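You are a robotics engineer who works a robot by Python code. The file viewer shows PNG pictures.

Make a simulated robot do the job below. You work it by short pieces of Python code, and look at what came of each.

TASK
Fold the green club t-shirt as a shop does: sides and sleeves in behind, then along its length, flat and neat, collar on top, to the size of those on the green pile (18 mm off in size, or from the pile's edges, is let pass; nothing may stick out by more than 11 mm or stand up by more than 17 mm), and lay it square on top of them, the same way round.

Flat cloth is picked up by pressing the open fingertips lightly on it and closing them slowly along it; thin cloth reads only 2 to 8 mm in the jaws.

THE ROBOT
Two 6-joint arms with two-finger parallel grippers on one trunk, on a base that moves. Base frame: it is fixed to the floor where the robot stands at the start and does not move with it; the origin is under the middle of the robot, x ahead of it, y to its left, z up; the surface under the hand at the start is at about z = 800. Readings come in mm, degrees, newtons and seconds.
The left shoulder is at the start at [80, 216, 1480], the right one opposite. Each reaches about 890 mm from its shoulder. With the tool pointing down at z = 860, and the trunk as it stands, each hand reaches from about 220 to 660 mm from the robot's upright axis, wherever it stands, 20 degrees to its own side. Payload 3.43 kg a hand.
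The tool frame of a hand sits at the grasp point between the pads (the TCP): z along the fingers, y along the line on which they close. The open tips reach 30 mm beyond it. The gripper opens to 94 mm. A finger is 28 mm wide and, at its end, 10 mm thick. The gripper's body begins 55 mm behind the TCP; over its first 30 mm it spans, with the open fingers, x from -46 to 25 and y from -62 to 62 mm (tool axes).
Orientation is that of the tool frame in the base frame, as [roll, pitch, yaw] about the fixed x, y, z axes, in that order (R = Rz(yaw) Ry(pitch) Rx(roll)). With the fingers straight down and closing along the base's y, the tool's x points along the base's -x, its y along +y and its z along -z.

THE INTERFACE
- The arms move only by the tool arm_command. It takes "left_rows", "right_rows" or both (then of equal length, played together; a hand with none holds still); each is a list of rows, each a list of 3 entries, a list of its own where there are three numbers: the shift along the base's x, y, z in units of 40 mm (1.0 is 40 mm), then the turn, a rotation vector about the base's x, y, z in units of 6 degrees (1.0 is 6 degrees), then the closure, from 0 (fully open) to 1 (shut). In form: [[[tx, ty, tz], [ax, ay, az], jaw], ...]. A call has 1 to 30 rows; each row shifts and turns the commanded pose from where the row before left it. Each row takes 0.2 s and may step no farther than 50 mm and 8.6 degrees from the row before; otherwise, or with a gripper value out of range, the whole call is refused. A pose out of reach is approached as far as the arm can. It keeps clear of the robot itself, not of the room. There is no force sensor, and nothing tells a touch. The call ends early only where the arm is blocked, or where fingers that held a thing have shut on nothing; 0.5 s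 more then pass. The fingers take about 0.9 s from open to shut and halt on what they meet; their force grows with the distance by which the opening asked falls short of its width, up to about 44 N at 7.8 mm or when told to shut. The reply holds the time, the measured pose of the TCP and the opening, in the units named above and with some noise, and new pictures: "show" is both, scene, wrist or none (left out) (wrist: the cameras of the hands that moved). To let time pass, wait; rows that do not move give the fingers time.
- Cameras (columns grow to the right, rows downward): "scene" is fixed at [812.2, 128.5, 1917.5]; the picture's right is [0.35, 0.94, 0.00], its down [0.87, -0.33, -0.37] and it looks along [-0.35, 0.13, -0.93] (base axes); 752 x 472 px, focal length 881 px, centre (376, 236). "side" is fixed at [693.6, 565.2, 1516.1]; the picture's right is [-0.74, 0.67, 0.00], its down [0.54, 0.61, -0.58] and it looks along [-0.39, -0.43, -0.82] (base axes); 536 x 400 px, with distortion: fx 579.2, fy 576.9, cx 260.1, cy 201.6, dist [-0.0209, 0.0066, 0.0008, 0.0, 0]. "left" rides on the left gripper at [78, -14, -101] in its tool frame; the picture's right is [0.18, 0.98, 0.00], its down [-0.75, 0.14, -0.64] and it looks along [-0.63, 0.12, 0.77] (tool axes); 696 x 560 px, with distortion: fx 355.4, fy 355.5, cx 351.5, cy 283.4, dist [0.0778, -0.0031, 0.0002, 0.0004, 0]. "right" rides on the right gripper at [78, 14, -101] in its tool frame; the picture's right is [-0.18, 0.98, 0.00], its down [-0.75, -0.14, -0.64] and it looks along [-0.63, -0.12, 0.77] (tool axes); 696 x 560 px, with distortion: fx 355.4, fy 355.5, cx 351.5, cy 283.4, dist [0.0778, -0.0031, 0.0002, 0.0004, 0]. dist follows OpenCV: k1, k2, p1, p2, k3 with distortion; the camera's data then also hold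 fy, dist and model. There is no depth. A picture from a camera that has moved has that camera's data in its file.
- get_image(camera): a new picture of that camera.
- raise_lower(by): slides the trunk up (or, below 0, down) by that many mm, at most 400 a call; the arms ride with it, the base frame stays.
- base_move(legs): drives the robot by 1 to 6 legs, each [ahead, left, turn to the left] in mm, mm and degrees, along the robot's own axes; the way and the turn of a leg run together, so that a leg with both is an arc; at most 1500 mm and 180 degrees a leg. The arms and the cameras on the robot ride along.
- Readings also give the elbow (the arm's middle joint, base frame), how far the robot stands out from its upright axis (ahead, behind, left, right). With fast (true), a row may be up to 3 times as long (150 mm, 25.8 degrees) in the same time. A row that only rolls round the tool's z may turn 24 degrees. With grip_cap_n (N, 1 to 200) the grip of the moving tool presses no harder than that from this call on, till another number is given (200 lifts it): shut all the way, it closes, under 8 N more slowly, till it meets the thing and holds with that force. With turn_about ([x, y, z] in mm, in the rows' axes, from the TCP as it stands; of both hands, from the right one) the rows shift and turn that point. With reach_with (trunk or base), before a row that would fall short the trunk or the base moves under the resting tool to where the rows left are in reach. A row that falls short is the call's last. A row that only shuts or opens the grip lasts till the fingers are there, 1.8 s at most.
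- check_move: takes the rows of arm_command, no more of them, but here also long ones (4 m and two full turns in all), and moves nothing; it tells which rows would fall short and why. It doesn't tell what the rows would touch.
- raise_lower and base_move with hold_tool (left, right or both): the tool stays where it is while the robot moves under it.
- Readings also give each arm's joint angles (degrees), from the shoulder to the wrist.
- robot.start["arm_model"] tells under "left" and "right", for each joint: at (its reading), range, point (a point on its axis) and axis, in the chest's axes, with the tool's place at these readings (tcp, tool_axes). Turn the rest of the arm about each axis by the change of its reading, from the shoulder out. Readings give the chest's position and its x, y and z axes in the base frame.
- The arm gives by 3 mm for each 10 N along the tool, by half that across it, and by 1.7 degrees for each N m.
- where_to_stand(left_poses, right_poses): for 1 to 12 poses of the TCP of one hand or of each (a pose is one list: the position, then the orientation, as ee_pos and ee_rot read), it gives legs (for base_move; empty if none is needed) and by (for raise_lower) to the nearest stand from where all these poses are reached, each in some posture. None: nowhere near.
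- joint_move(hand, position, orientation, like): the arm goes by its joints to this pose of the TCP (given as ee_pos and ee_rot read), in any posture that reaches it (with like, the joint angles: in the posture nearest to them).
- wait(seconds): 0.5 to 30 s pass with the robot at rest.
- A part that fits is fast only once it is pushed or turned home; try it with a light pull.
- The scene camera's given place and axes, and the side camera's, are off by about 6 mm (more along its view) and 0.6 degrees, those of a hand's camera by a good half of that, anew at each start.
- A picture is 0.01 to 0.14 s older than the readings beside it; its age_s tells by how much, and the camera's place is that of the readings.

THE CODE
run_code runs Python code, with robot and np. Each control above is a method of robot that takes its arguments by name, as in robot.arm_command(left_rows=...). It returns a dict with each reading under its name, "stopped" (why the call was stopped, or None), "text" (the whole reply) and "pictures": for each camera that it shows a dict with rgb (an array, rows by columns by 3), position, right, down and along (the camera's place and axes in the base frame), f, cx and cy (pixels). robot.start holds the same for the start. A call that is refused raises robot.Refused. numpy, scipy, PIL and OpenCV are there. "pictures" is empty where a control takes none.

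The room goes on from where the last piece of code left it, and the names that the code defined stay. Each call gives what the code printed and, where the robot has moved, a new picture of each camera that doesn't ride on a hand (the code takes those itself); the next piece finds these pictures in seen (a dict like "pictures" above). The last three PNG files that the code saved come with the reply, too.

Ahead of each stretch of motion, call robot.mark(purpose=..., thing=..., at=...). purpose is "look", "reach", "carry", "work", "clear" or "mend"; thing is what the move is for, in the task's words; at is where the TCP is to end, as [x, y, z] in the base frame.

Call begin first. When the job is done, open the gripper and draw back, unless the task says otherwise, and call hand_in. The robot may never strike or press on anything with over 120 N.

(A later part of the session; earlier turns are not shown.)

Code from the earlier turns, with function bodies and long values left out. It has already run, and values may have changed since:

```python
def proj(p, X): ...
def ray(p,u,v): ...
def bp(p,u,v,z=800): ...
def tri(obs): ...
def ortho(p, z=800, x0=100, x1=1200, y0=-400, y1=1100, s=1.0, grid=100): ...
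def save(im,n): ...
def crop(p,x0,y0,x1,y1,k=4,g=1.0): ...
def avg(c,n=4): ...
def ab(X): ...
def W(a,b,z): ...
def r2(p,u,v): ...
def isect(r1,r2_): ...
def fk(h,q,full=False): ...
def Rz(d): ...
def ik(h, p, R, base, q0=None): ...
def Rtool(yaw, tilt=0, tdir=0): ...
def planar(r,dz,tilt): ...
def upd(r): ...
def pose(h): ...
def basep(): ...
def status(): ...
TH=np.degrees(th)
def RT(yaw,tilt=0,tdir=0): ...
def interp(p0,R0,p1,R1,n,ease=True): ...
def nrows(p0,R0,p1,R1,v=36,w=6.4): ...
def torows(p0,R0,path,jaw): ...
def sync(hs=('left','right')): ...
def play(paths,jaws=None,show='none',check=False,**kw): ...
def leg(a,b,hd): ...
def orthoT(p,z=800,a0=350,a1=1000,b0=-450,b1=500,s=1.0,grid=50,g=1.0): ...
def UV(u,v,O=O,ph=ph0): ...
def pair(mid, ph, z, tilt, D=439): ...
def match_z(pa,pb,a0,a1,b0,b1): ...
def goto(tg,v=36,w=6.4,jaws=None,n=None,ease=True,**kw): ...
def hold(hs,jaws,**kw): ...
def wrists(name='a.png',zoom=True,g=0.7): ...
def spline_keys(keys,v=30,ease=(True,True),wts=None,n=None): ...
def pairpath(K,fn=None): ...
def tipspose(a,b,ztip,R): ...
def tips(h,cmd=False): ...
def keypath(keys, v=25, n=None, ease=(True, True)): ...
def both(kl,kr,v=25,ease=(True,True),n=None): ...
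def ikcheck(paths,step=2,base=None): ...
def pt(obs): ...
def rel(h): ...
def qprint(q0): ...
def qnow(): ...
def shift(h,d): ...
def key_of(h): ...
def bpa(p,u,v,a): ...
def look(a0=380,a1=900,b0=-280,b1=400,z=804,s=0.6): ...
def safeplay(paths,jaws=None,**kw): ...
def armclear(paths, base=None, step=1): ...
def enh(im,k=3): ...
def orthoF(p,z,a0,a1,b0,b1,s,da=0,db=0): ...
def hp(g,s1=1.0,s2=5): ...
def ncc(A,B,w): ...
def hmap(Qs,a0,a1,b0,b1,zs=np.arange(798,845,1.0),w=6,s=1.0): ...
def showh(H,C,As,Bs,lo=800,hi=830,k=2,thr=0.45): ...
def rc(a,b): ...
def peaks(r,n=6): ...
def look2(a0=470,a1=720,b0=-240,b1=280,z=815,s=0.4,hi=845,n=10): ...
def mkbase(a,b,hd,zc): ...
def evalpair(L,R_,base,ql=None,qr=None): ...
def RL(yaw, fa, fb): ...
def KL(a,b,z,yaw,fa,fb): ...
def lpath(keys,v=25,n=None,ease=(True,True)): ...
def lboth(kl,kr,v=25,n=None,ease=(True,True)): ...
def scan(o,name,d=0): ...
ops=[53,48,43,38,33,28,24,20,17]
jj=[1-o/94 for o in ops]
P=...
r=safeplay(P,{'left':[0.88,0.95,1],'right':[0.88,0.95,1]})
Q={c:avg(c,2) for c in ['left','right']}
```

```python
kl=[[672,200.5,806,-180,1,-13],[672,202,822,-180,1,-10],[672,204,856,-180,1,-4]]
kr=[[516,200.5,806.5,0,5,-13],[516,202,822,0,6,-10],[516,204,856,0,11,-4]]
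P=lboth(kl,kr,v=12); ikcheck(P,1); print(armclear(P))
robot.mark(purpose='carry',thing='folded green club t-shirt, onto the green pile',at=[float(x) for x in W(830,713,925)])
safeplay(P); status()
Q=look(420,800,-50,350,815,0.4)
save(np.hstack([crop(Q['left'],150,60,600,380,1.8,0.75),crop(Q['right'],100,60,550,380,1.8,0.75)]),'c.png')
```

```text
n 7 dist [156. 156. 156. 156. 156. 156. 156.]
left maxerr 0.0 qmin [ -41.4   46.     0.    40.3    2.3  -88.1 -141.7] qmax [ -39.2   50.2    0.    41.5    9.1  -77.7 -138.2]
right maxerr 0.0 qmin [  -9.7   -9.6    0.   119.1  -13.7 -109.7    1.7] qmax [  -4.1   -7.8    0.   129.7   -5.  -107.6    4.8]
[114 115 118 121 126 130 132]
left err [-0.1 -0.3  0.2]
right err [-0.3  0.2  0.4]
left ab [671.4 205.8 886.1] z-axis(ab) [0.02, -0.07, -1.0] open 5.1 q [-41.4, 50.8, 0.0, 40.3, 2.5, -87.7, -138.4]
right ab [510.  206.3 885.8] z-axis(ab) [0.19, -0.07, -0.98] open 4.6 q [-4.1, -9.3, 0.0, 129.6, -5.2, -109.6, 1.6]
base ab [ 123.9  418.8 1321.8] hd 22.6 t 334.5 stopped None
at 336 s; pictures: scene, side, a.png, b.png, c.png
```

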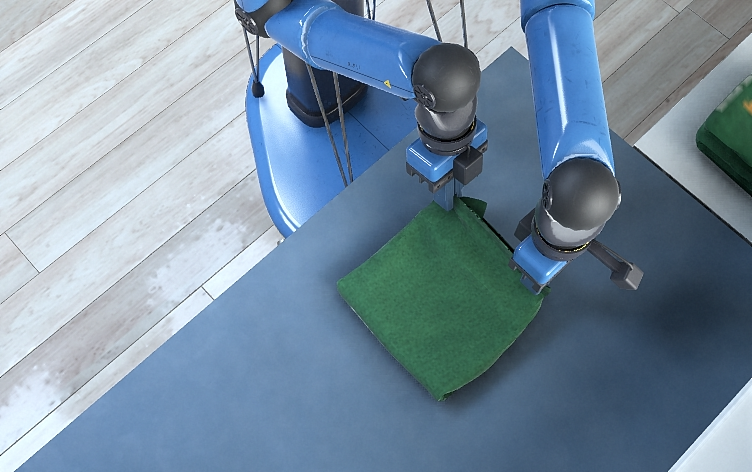

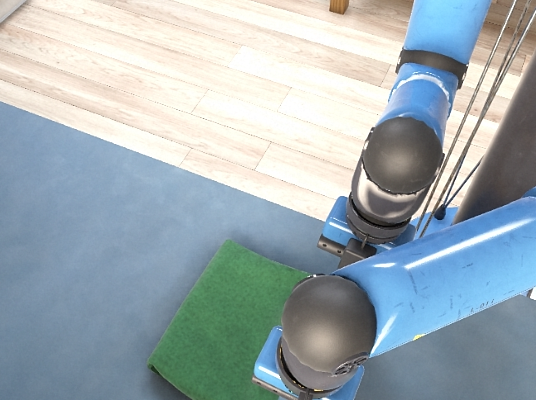

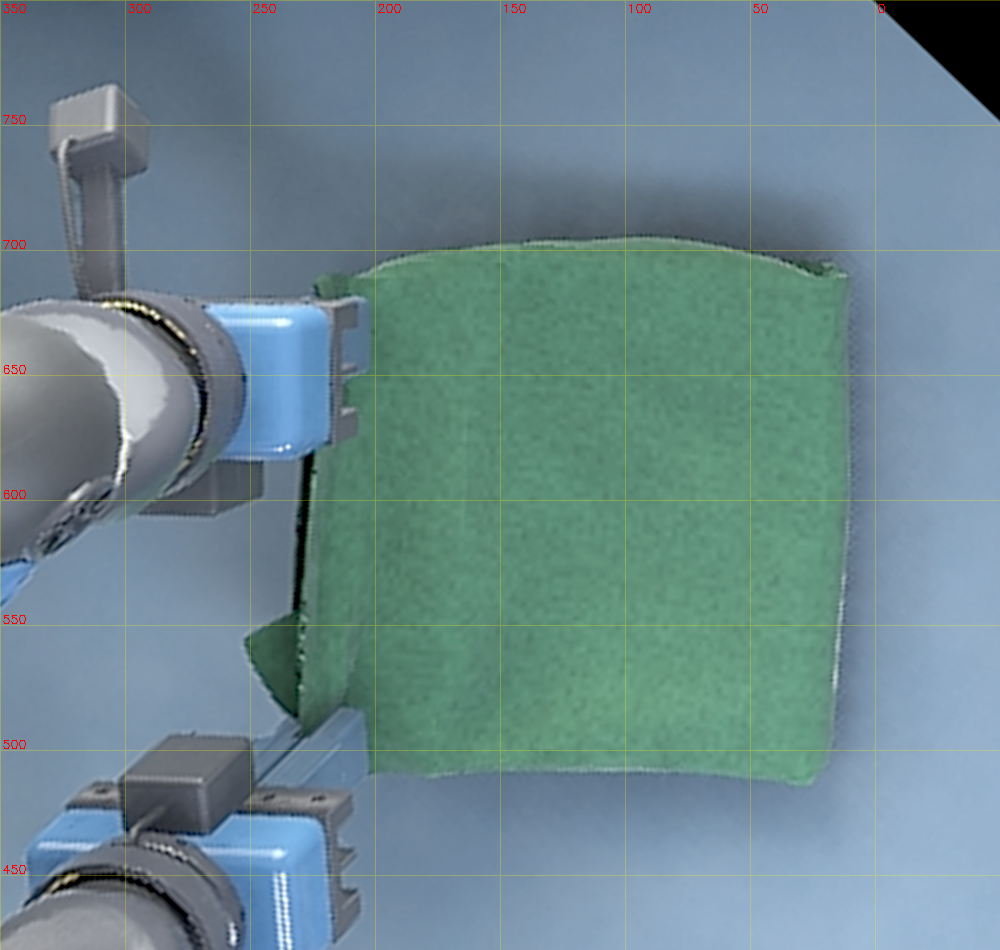

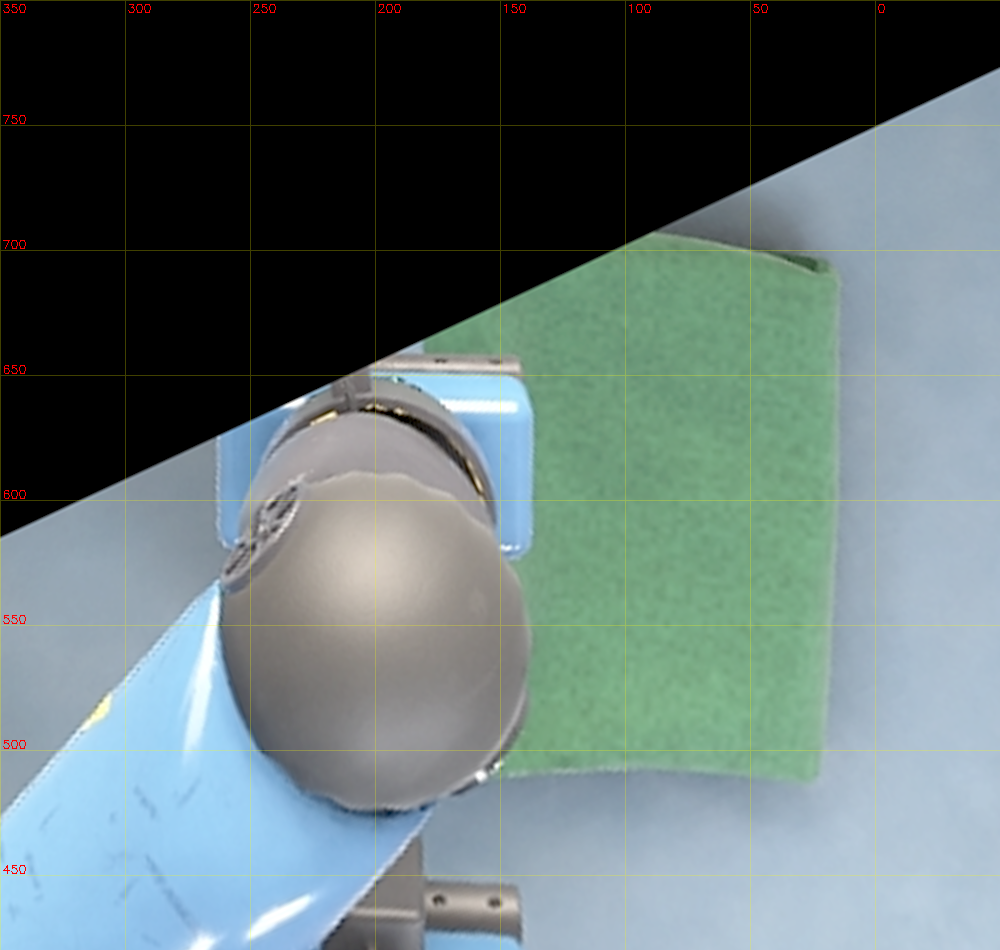

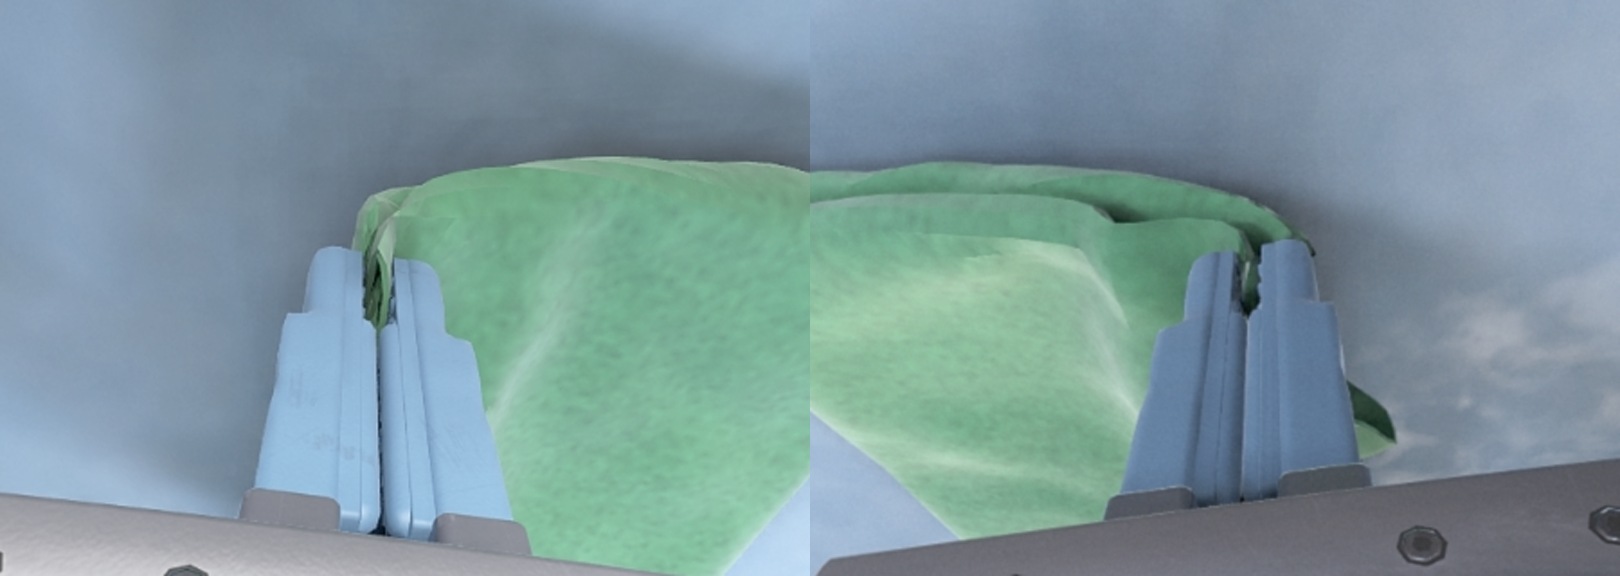

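```python
Q={c:avg(c,8) for c in ['scene','side','left','right']}
uv,_=proj(Q['scene'],np.array([W(543,252,815)])); print(uv)
X,e=tri([(Q['scene'],*uv[0]),(Q['right'],425,304)]); print(ab(X),e)
save(crop(Q['right'],200,120,470,340,4.5,0.7),'a.png')
save(crop(Q['scene'],400,150,570,320,6,0.6),'b.png')
save(crop(Q['left'],230,120,500,340,4.5,0.7),'c.png')
```

```text
[[485.5 202.4]]
[555.8 231.5 869.4] [array([ 1. , -0.7]), array([-3.4, -1.1])]
at 336 s; pictures: a.png, b.png, c.png
```

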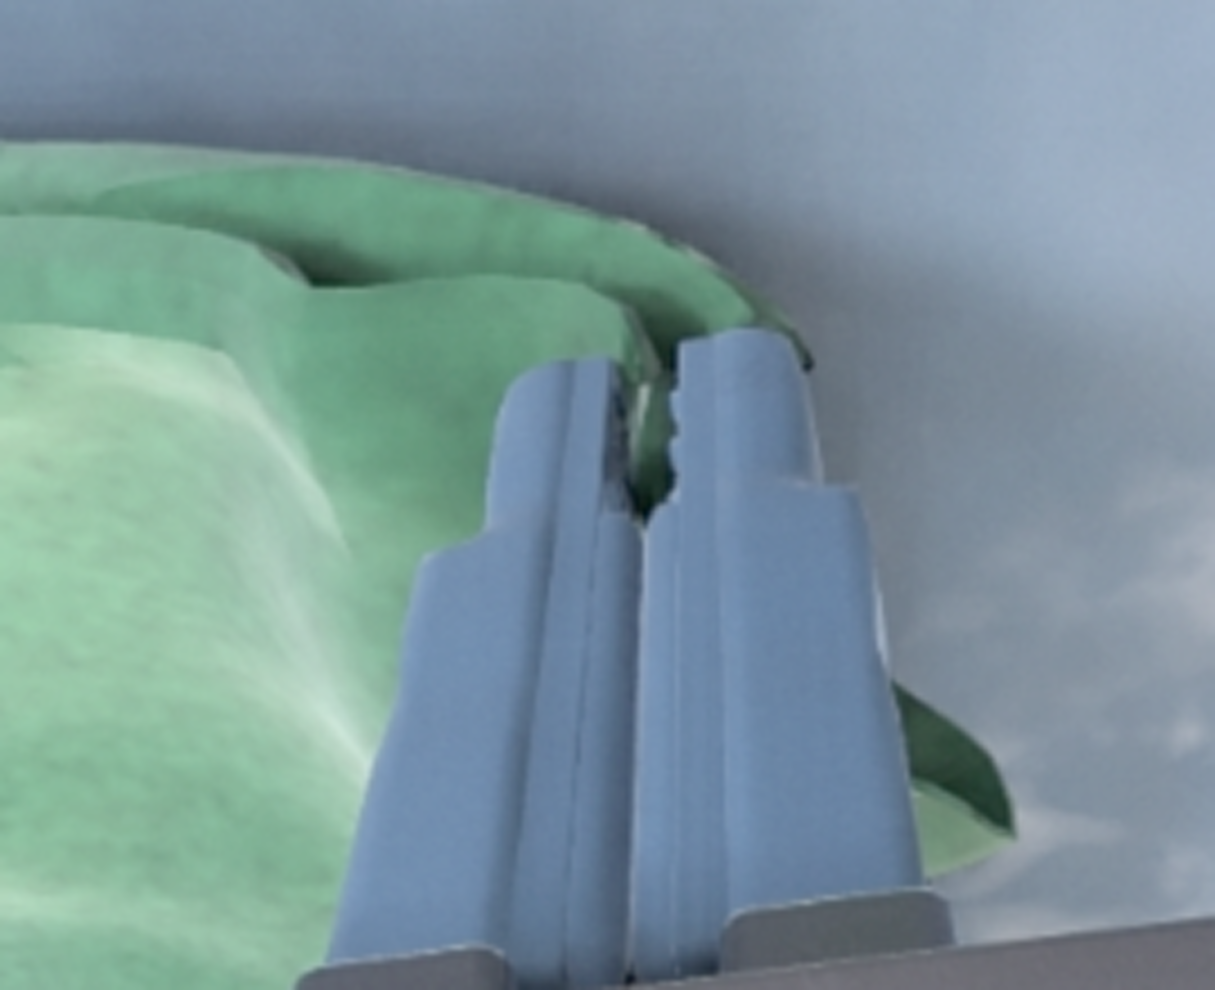

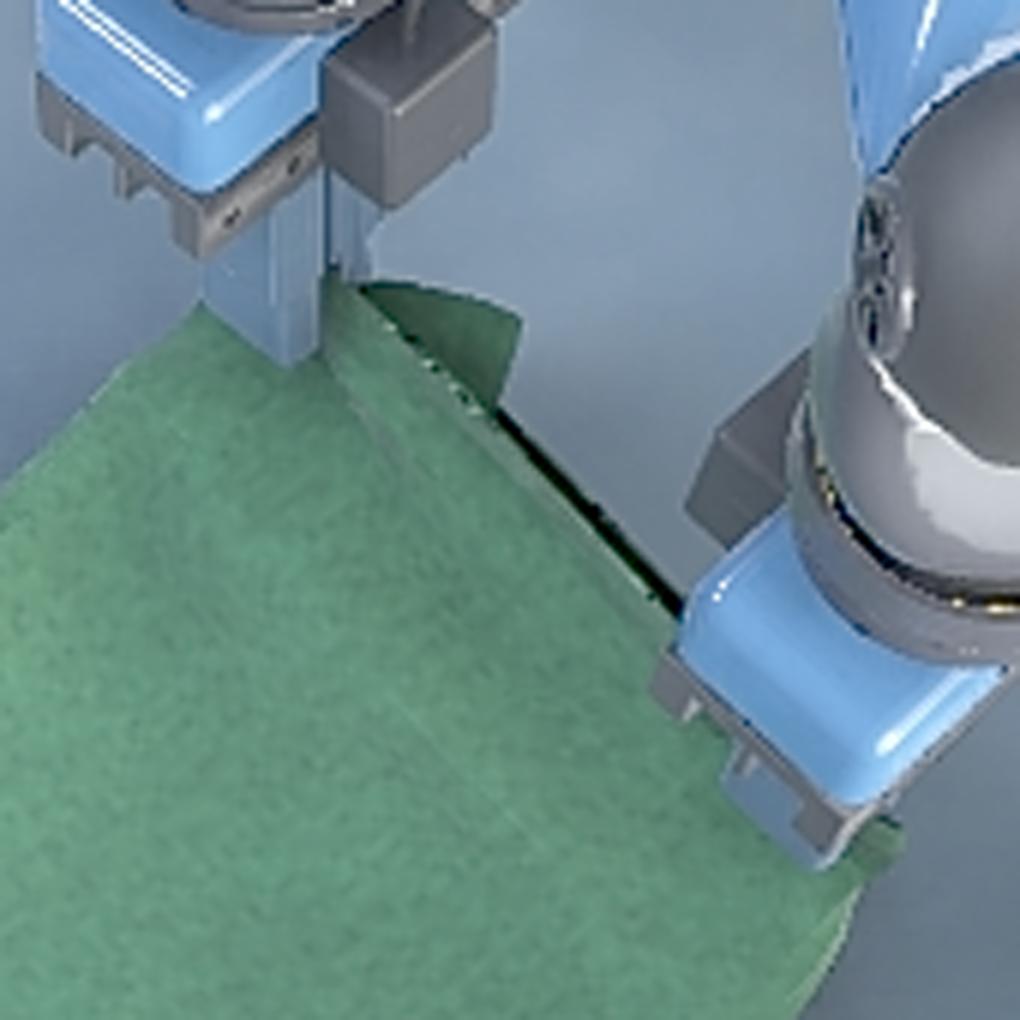

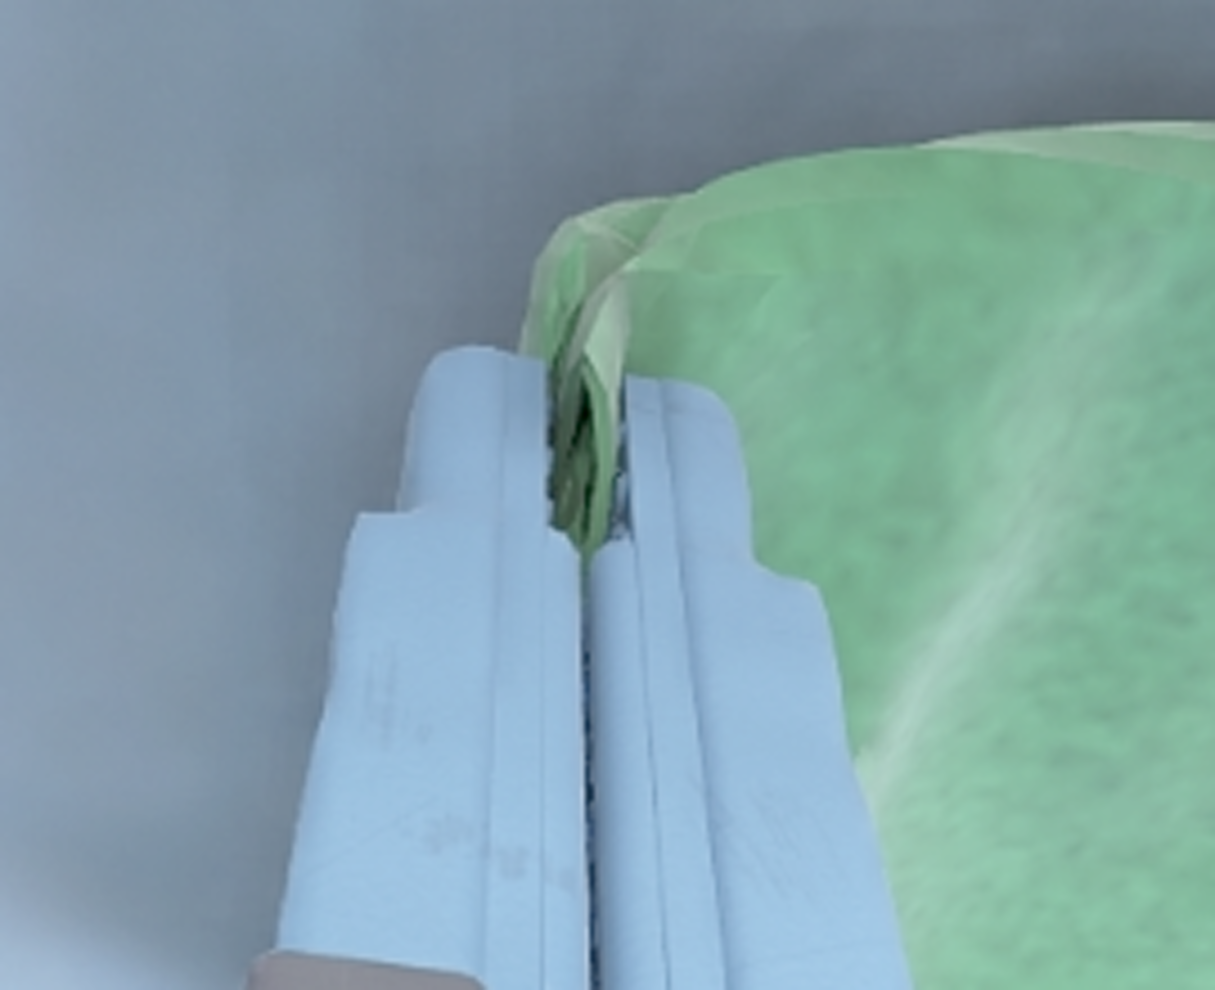

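```python
for z in (803,815,830,845,856):
    print(z,[np.round(ab(bp(Q['right'],200+x/4.5,120+y/4.5,z))[:2]).tolist() for x,y in((812,365),(755,320),(620,220),(400,165),(100,148),(0,145))])
save(orthoT(Q['right'],808,460,620,0,280,0.25,grid=20,g=0.7),'a.png')
save(crop(Q['side'],150,180,400,400,4,0.7),'b.png')
```

```text
803 [[546.0, 214.0], [538.0, 208.0], [521.0, 194.0], [511.0, 171.0], [503.0, 138.0], [501.0, 127.0]]
815 [[537.0, 215.0], [529.0, 209.0], [514.0, 197.0], [504.0, 175.0], [497.0, 144.0], [495.0, 134.0]]
830 [[525.0, 216.0], [518.0, 211.0], [504.0, 200.0], [495.0, 180.0], [489.0, 153.0], [487.0, 143.0]]
845 [[513.0, 218.0], [507.0, 213.0], [494.0, 203.0], [486.0, 186.0], [481.0, 161.0], [479.0, 153.0]]
856 [[504.0, 219.0], [499.0, 215.0], [487.0, 205.0], [480.0, 190.0], [475.0, 167.0], [474.0, 159.0]]
at 336 s; pictures: a.png, b.png
```

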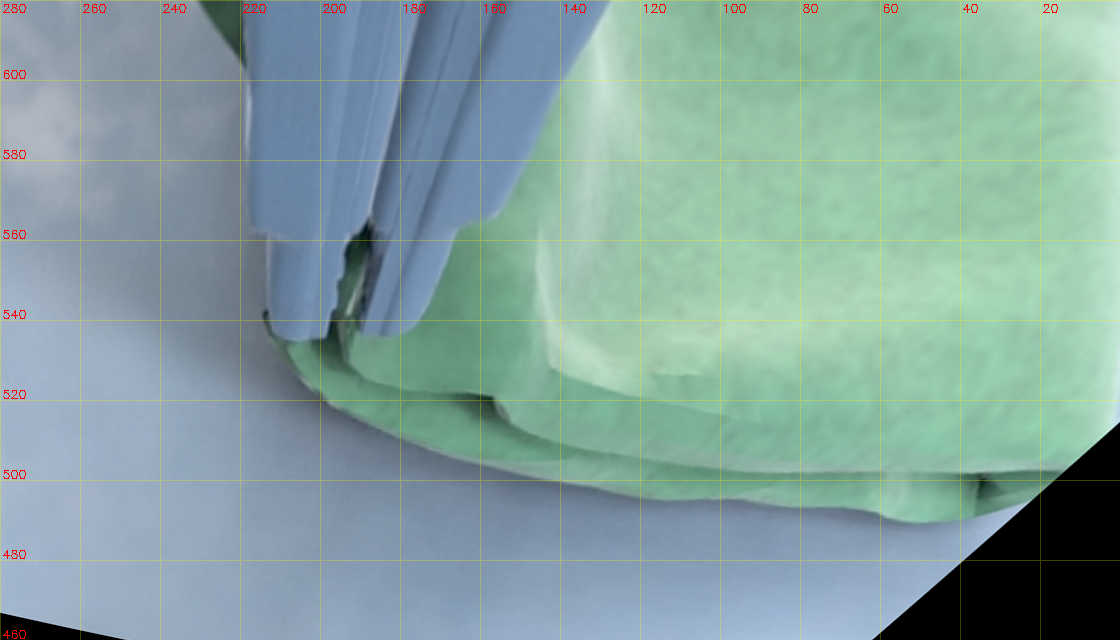

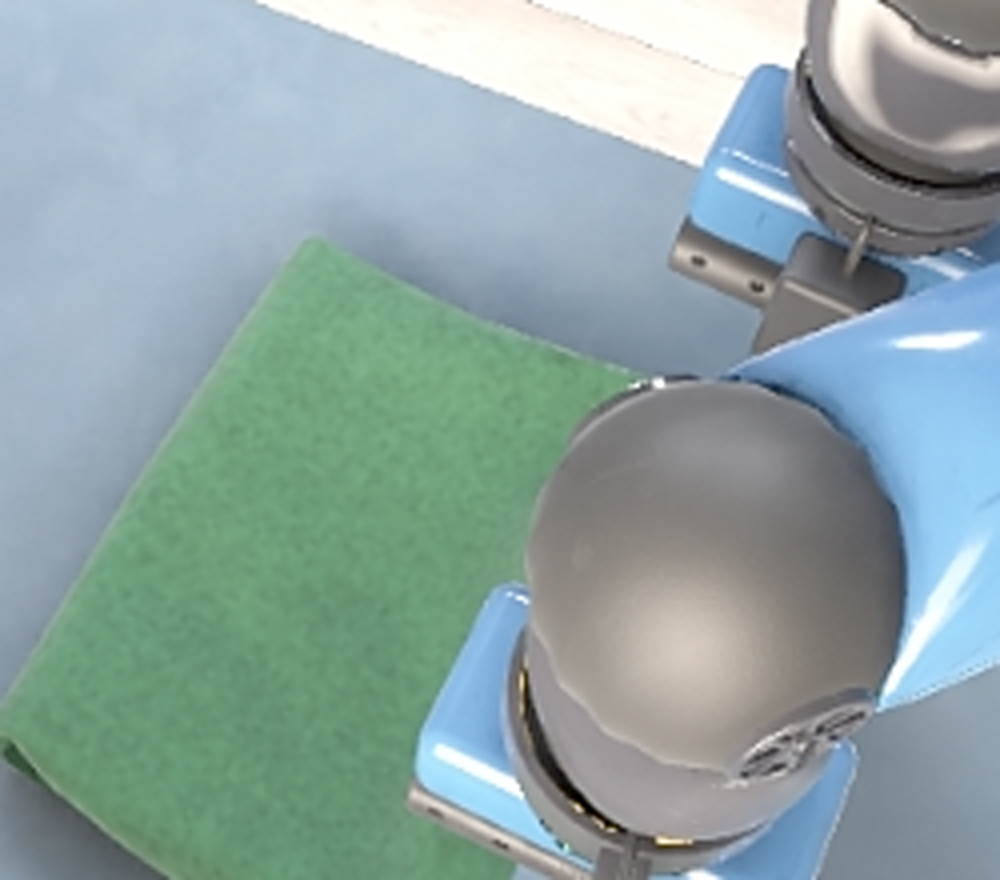

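```python
Qa=Q
upd(robot.raise_lower(by=40)); sync(); status()
Q={c:avg(c,6) for c in ['scene','side','left','right']}
save(np.hstack([crop(Qa['right'],200,120,470,340,3,0.7),crop(Q['right'],200,120,470,340,3,0.7)]),'a.png')
save(np.hstack([crop(Q['left'],0,0,696,380,1.2,0.7),crop(Q['right'],0,0,696,380,1.2,0.7)]),'c.png')
```

```text
left ab [671.7 206.1 924.9] z-axis(ab) [0.02, -0.07, -1.0] open 5.1 q [-41.3, 50.7, 0.0, 40.4, 2.5, -87.6, -138.4]
right ab [510.2 206.4 924.6] z-axis(ab) [0.19, -0.07, -0.98] open 4.6 q [-4.2, -9.3, 0.0, 129.5, -5.3, -109.4, 1.7]
base ab [ 123.9  418.8 1361.8] hd 22.6 t 337.3 stopped None
at 337 s; pictures: scene, side, a.png, c.png
```

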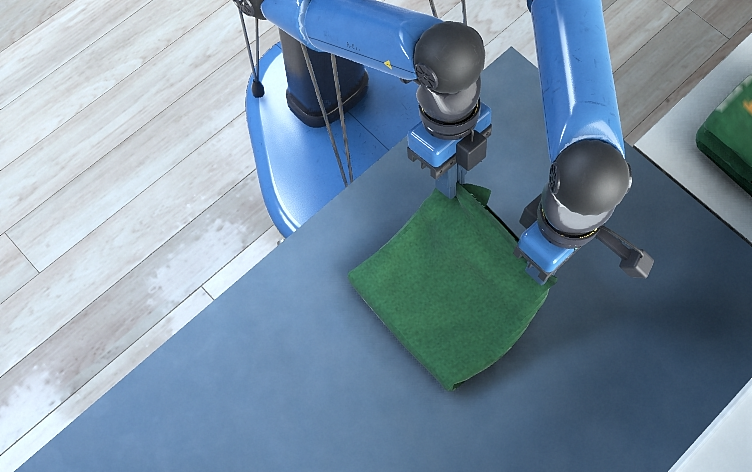

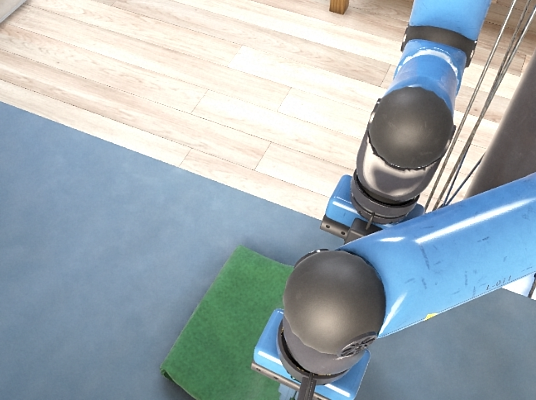

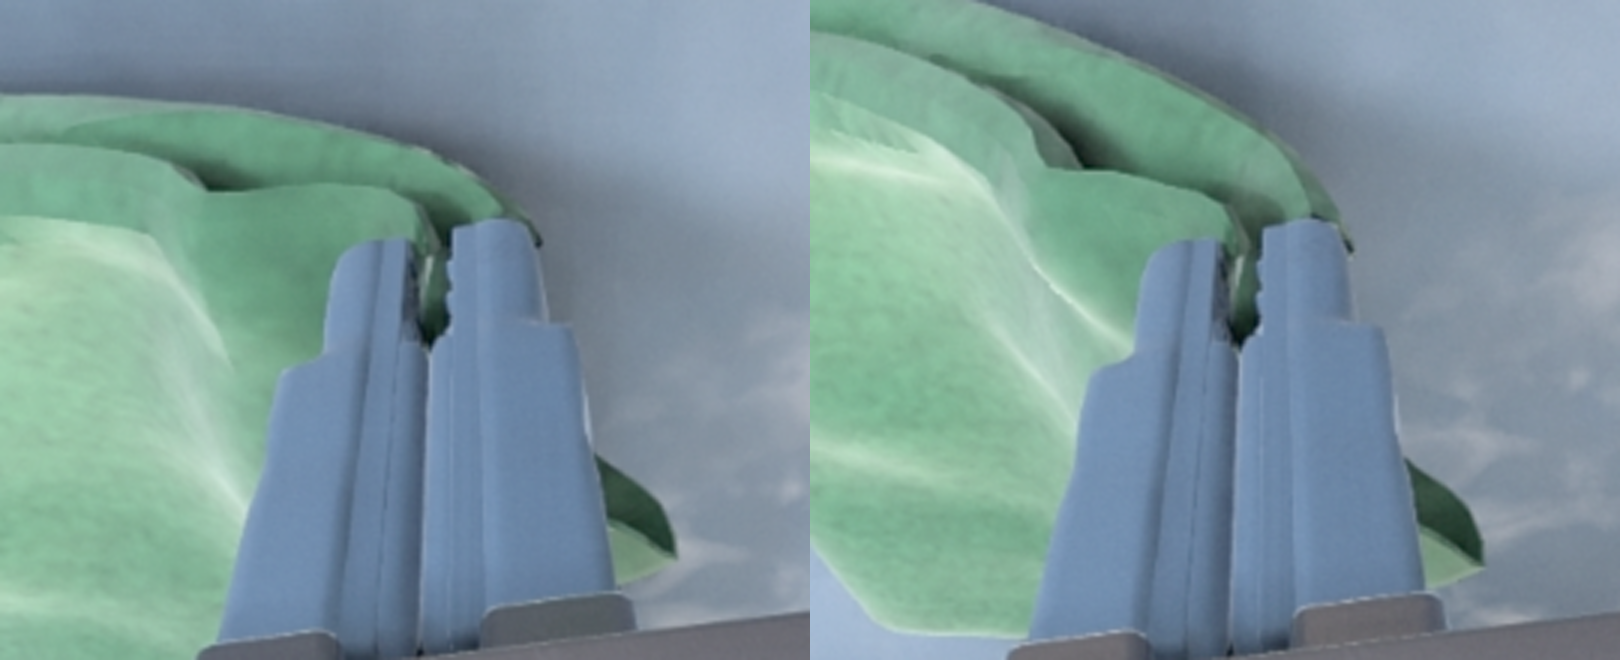

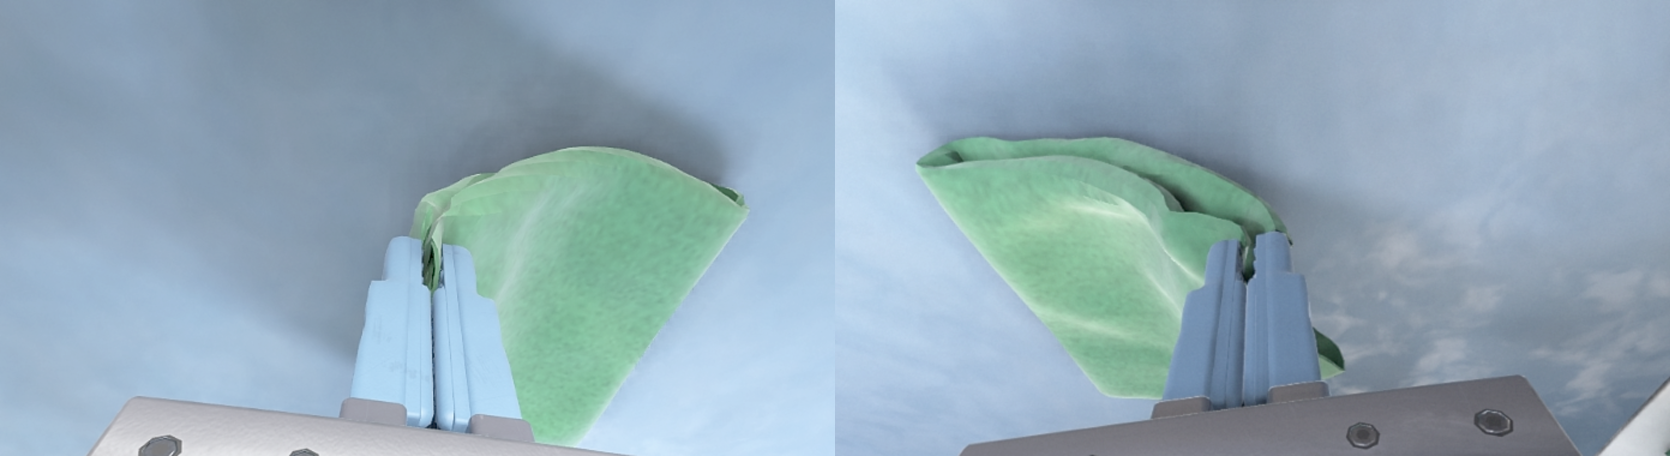

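```python
upd(robot.raise_lower(by=144)); sync(); status(); print(tips('left'),tips('right'))
Q={c:avg(c,4) for c in ['scene','side','left','right']}
save(np.hstack([crop(Q['left'],0,0,696,380,1.2,0.7),crop(Q['right'],0,0,696,380,1.2,0.7)]),'c.png')
save(crop(Q['scene'],380,100,640,380,3.5,0.65),'a.png')
```

```text
left ab [ 671.7  206.4 1069.2] z-axis(ab) [0.02, -0.07, -1.0] open 5.1 q [-41.3, 50.7, 0.0, 40.4, 2.5, -87.6, -138.4]
right ab [ 510.7  206.5 1068.7] z-axis(ab) [0.19, -0.07, -0.98] open 4.6 q [-4.1, -9.2, 0.0, 129.4, -5.2, -109.5, 1.7]
base ab [ 123.9  418.8 1505.9] hd 22.6 t 339.7 stopped None
[ 672.2  204.2 1039.3] [ 516.4  204.3 1039.3]
at 341 s; pictures: scene, side, c.png, a.png
```

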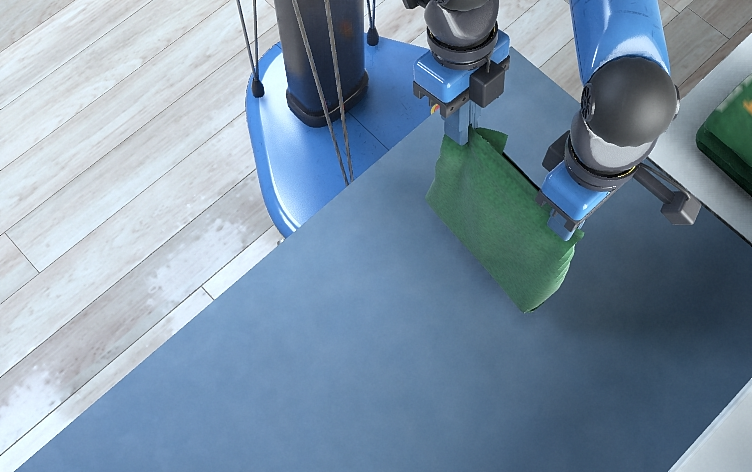

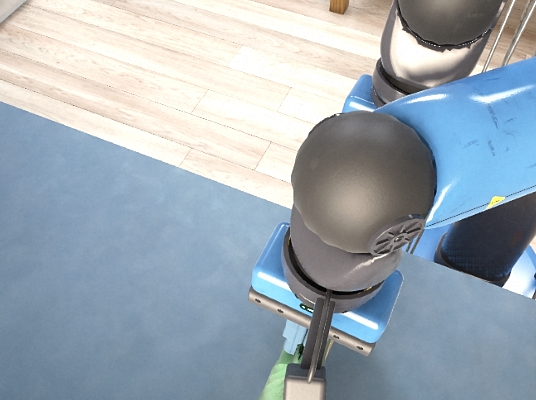

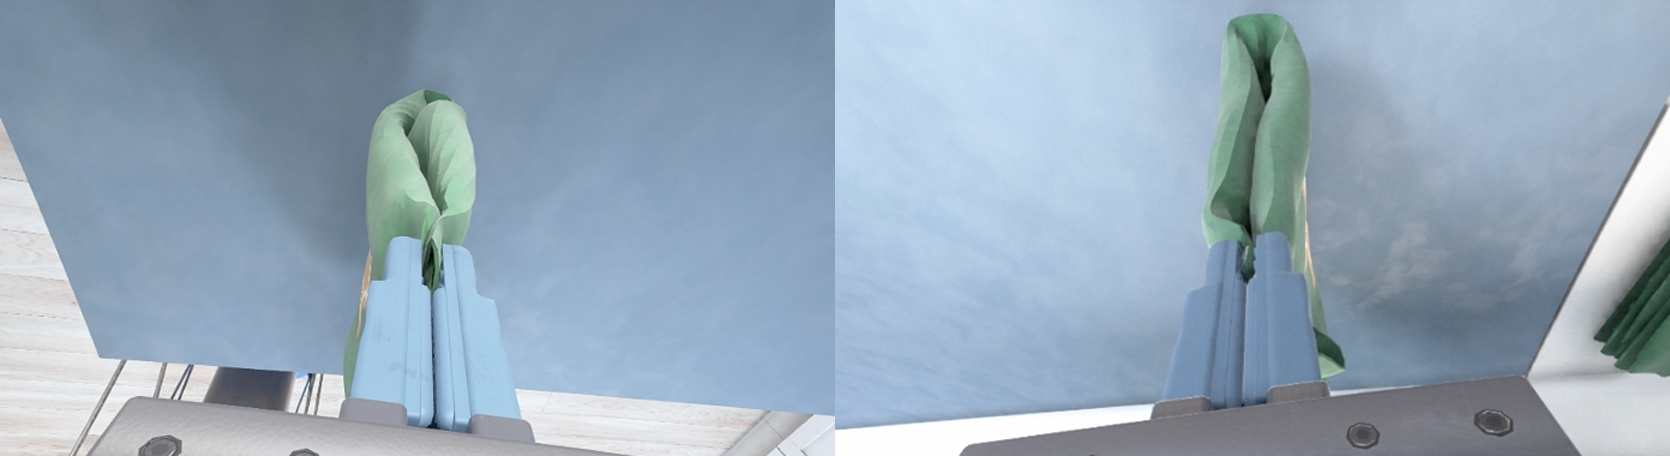

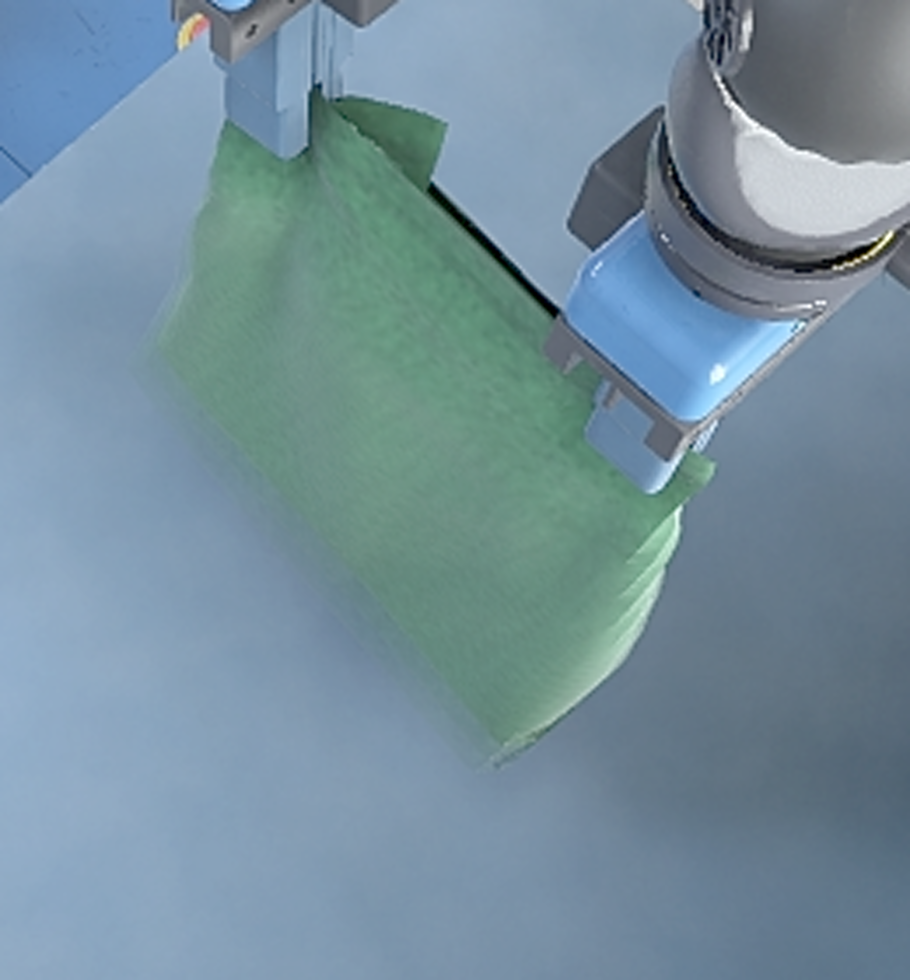

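```python
n=22; P={'left':[],'right':[]}
for i in range(1,n+1):
    s=i/n; s=s*s*(3-2*s); th=90*s; c,sn=np.cos(np.radians(th)),np.sin(np.radians(th))
    ma=594.3+(640-594.3)*s; mb=204.2+(419-204.2)*s; z=1039.3+(1140-1039.3)*s
    P['left'].append(KL(ma+78*c,mb+78*sn,z,-180+th,1+23*s,-4*(1-s)))
    P['right'].append(KL(ma-78*c,mb-78*sn,z,th,11+13*s,-4*(1-s)))
ikcheck(P,2); print(armclear(P,step=2))
safeplay(P); status()
upd(robot.base_move(legs=[leg(124,635,TH)])); sync(); status(); print(tips('left'),tips('right'))
```

```text
left maxerr 0.0 qmin [ -41.3   12.2    0.    42.1   -9.4 -111.5 -137.8] qmax [-21.6  49.8   0.  122.    2.2 -88.5 -73.3]
right maxerr 0.0 qmin [ -22.4   -9.5    0.   121.5   -9.4 -112.5  -73.2] qmax [  -4.3   12.6    0.   131.5   -5.  -109.3    1.3]
[133 136 143 150 156 159 158 156 156 156 156]
left err [-0.2 -0.3  0.8]
right err [0.1 0.1 1. ]
left ab [ 627.6  496.7 1168.2] z-axis(ab) [0.4, 0.0, -0.92] open 4.9 q [-21.9, 12.7, 0.0, 121.7, -9.7, -112.0, -73.1]
right ab [ 627.9  341.1 1168.4] z-axis(ab) [0.41, 0.0, -0.91] open 4.6 q [-22.0, 12.8, 0.0, 121.5, -9.0, -111.6, -73.5]
base ab [ 123.9  418.8 1505.9] hd 22.6 t 346.0 stopped None
left ab [ 626.1  724.5 1167.8] z-axis(ab) [0.4, 0.01, -0.92] open 4.9 q [-21.8, 12.7, 0.0, 121.6, -9.6, -112.0, -73.1]
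right ab [ 628.   568.8 1168.3] z-axis(ab) [0.41, 0.01, -0.91] open 4.6 q [-22.0, 12.8, 0.0, 121.5, -9.0, -111.5, -73.4]
base ab [ 122.8  643.9 1505.9] hd 23.6 t 348.8 stopped None
[ 638.2  724.7 1140.3] [ 640.2  569.  1140.9]
at 349 s; pictures: scene, side
```

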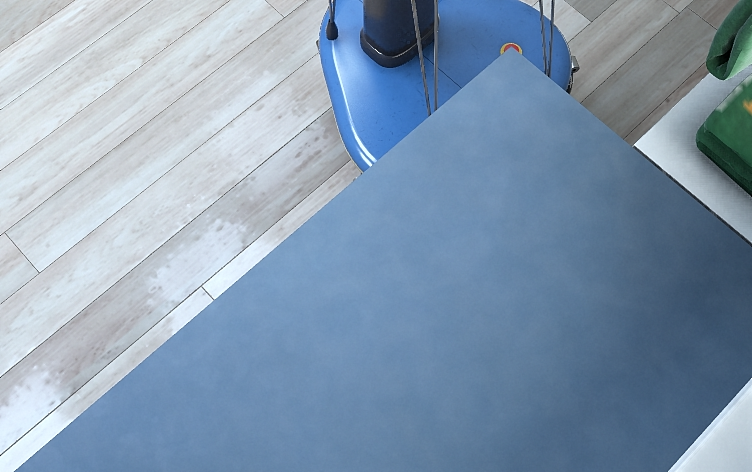

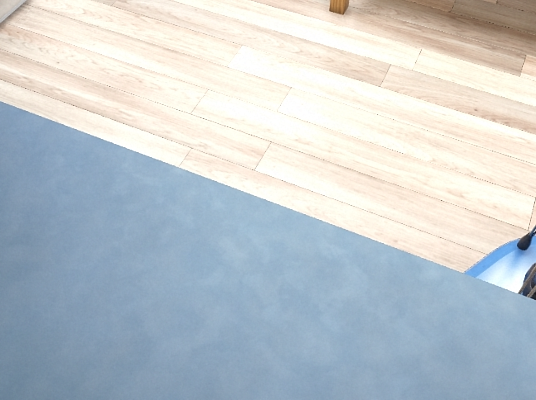

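```python
QP={c:avg(c,8) for c in ['scene','left','right']}
save(np.hstack([crop(QP[c],0,0,696,420,1.2,0.75) for c in('left','right')]),'a.png')
save(np.hstack([orthoT(QP[c],858,620,960,480,790,0.4,grid=20,g=0.7) for c in('left','right')]),'b.png')
```

```text
at 349 s; pictures: a.png, b.png
```

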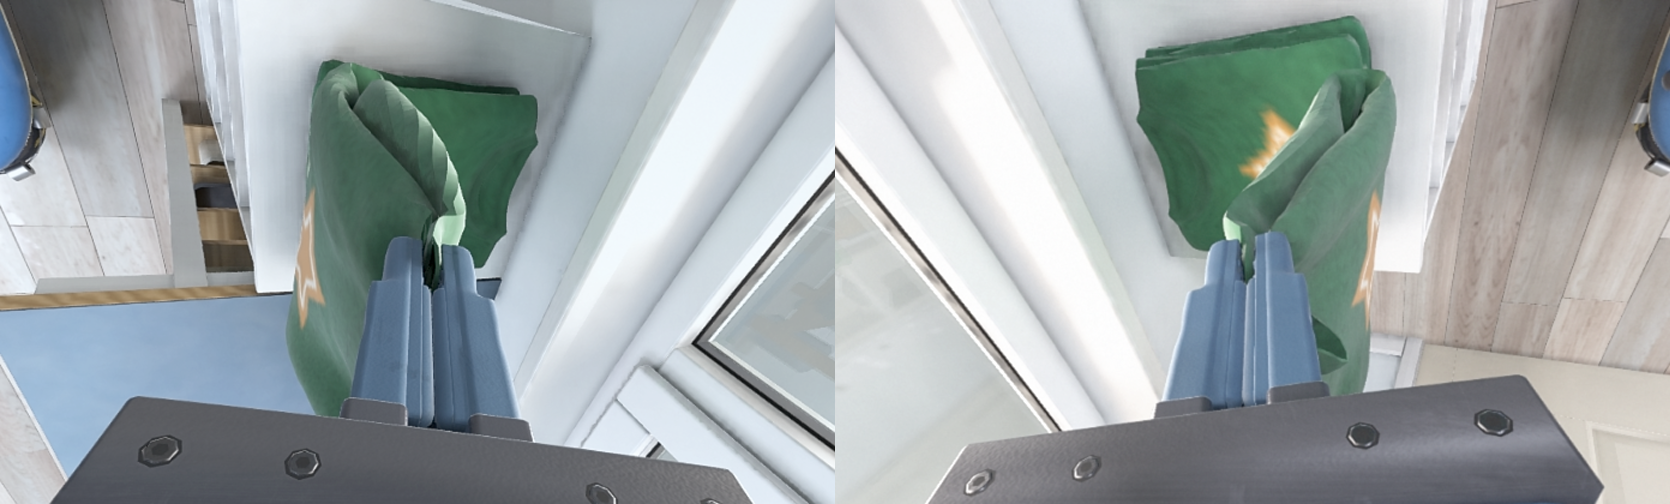

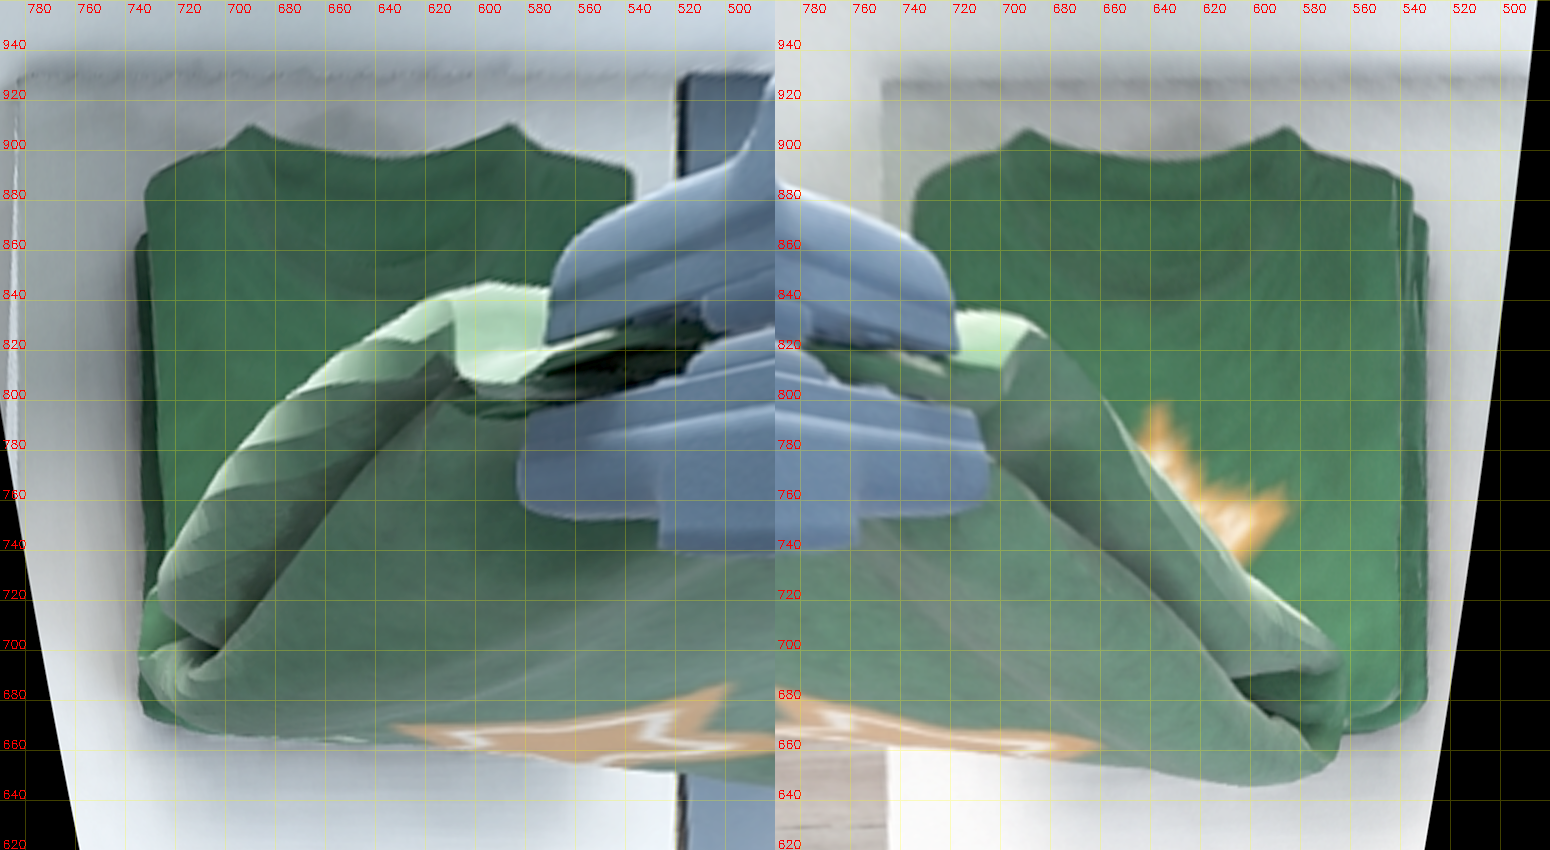

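```python
status()
```

```text
left ab [ 626.1  724.5 1167.8] z-axis(ab) [0.4, 0.01, -0.92] open 4.9 q [-21.8, 12.7, 0.0, 121.6, -9.6, -112.0, -73.1]
right ab [ 628.   568.8 1168.3] z-axis(ab) [0.41, 0.01, -0.91] open 4.6 q [-22.0, 12.8, 0.0, 121.5, -9.0, -111.5, -73.4]
base ab [ 122.8  643.9 1505.9] hd 23.6 t 348.8 stopped None
at 349 s; pictures: none, as the robot has not moved
```

```python
Q=wrists('a.png',zoom=False)
Pn={c:avg(c,2) for c in ['scene','side']}
save(np.hstack([crop(Pn['scene'],376,0,752,472,2,0.8)[:800],crop(Pn['side'],136,0,536,400,2,0.8)]),'b.png')
save(np.hstack([orthoT(Q[c],858,600,980,480,800,0.5,50,0.7) for c in Q]),'c.png')
```

```text
at 349 s; pictures: a.png, b.png, c.png
```

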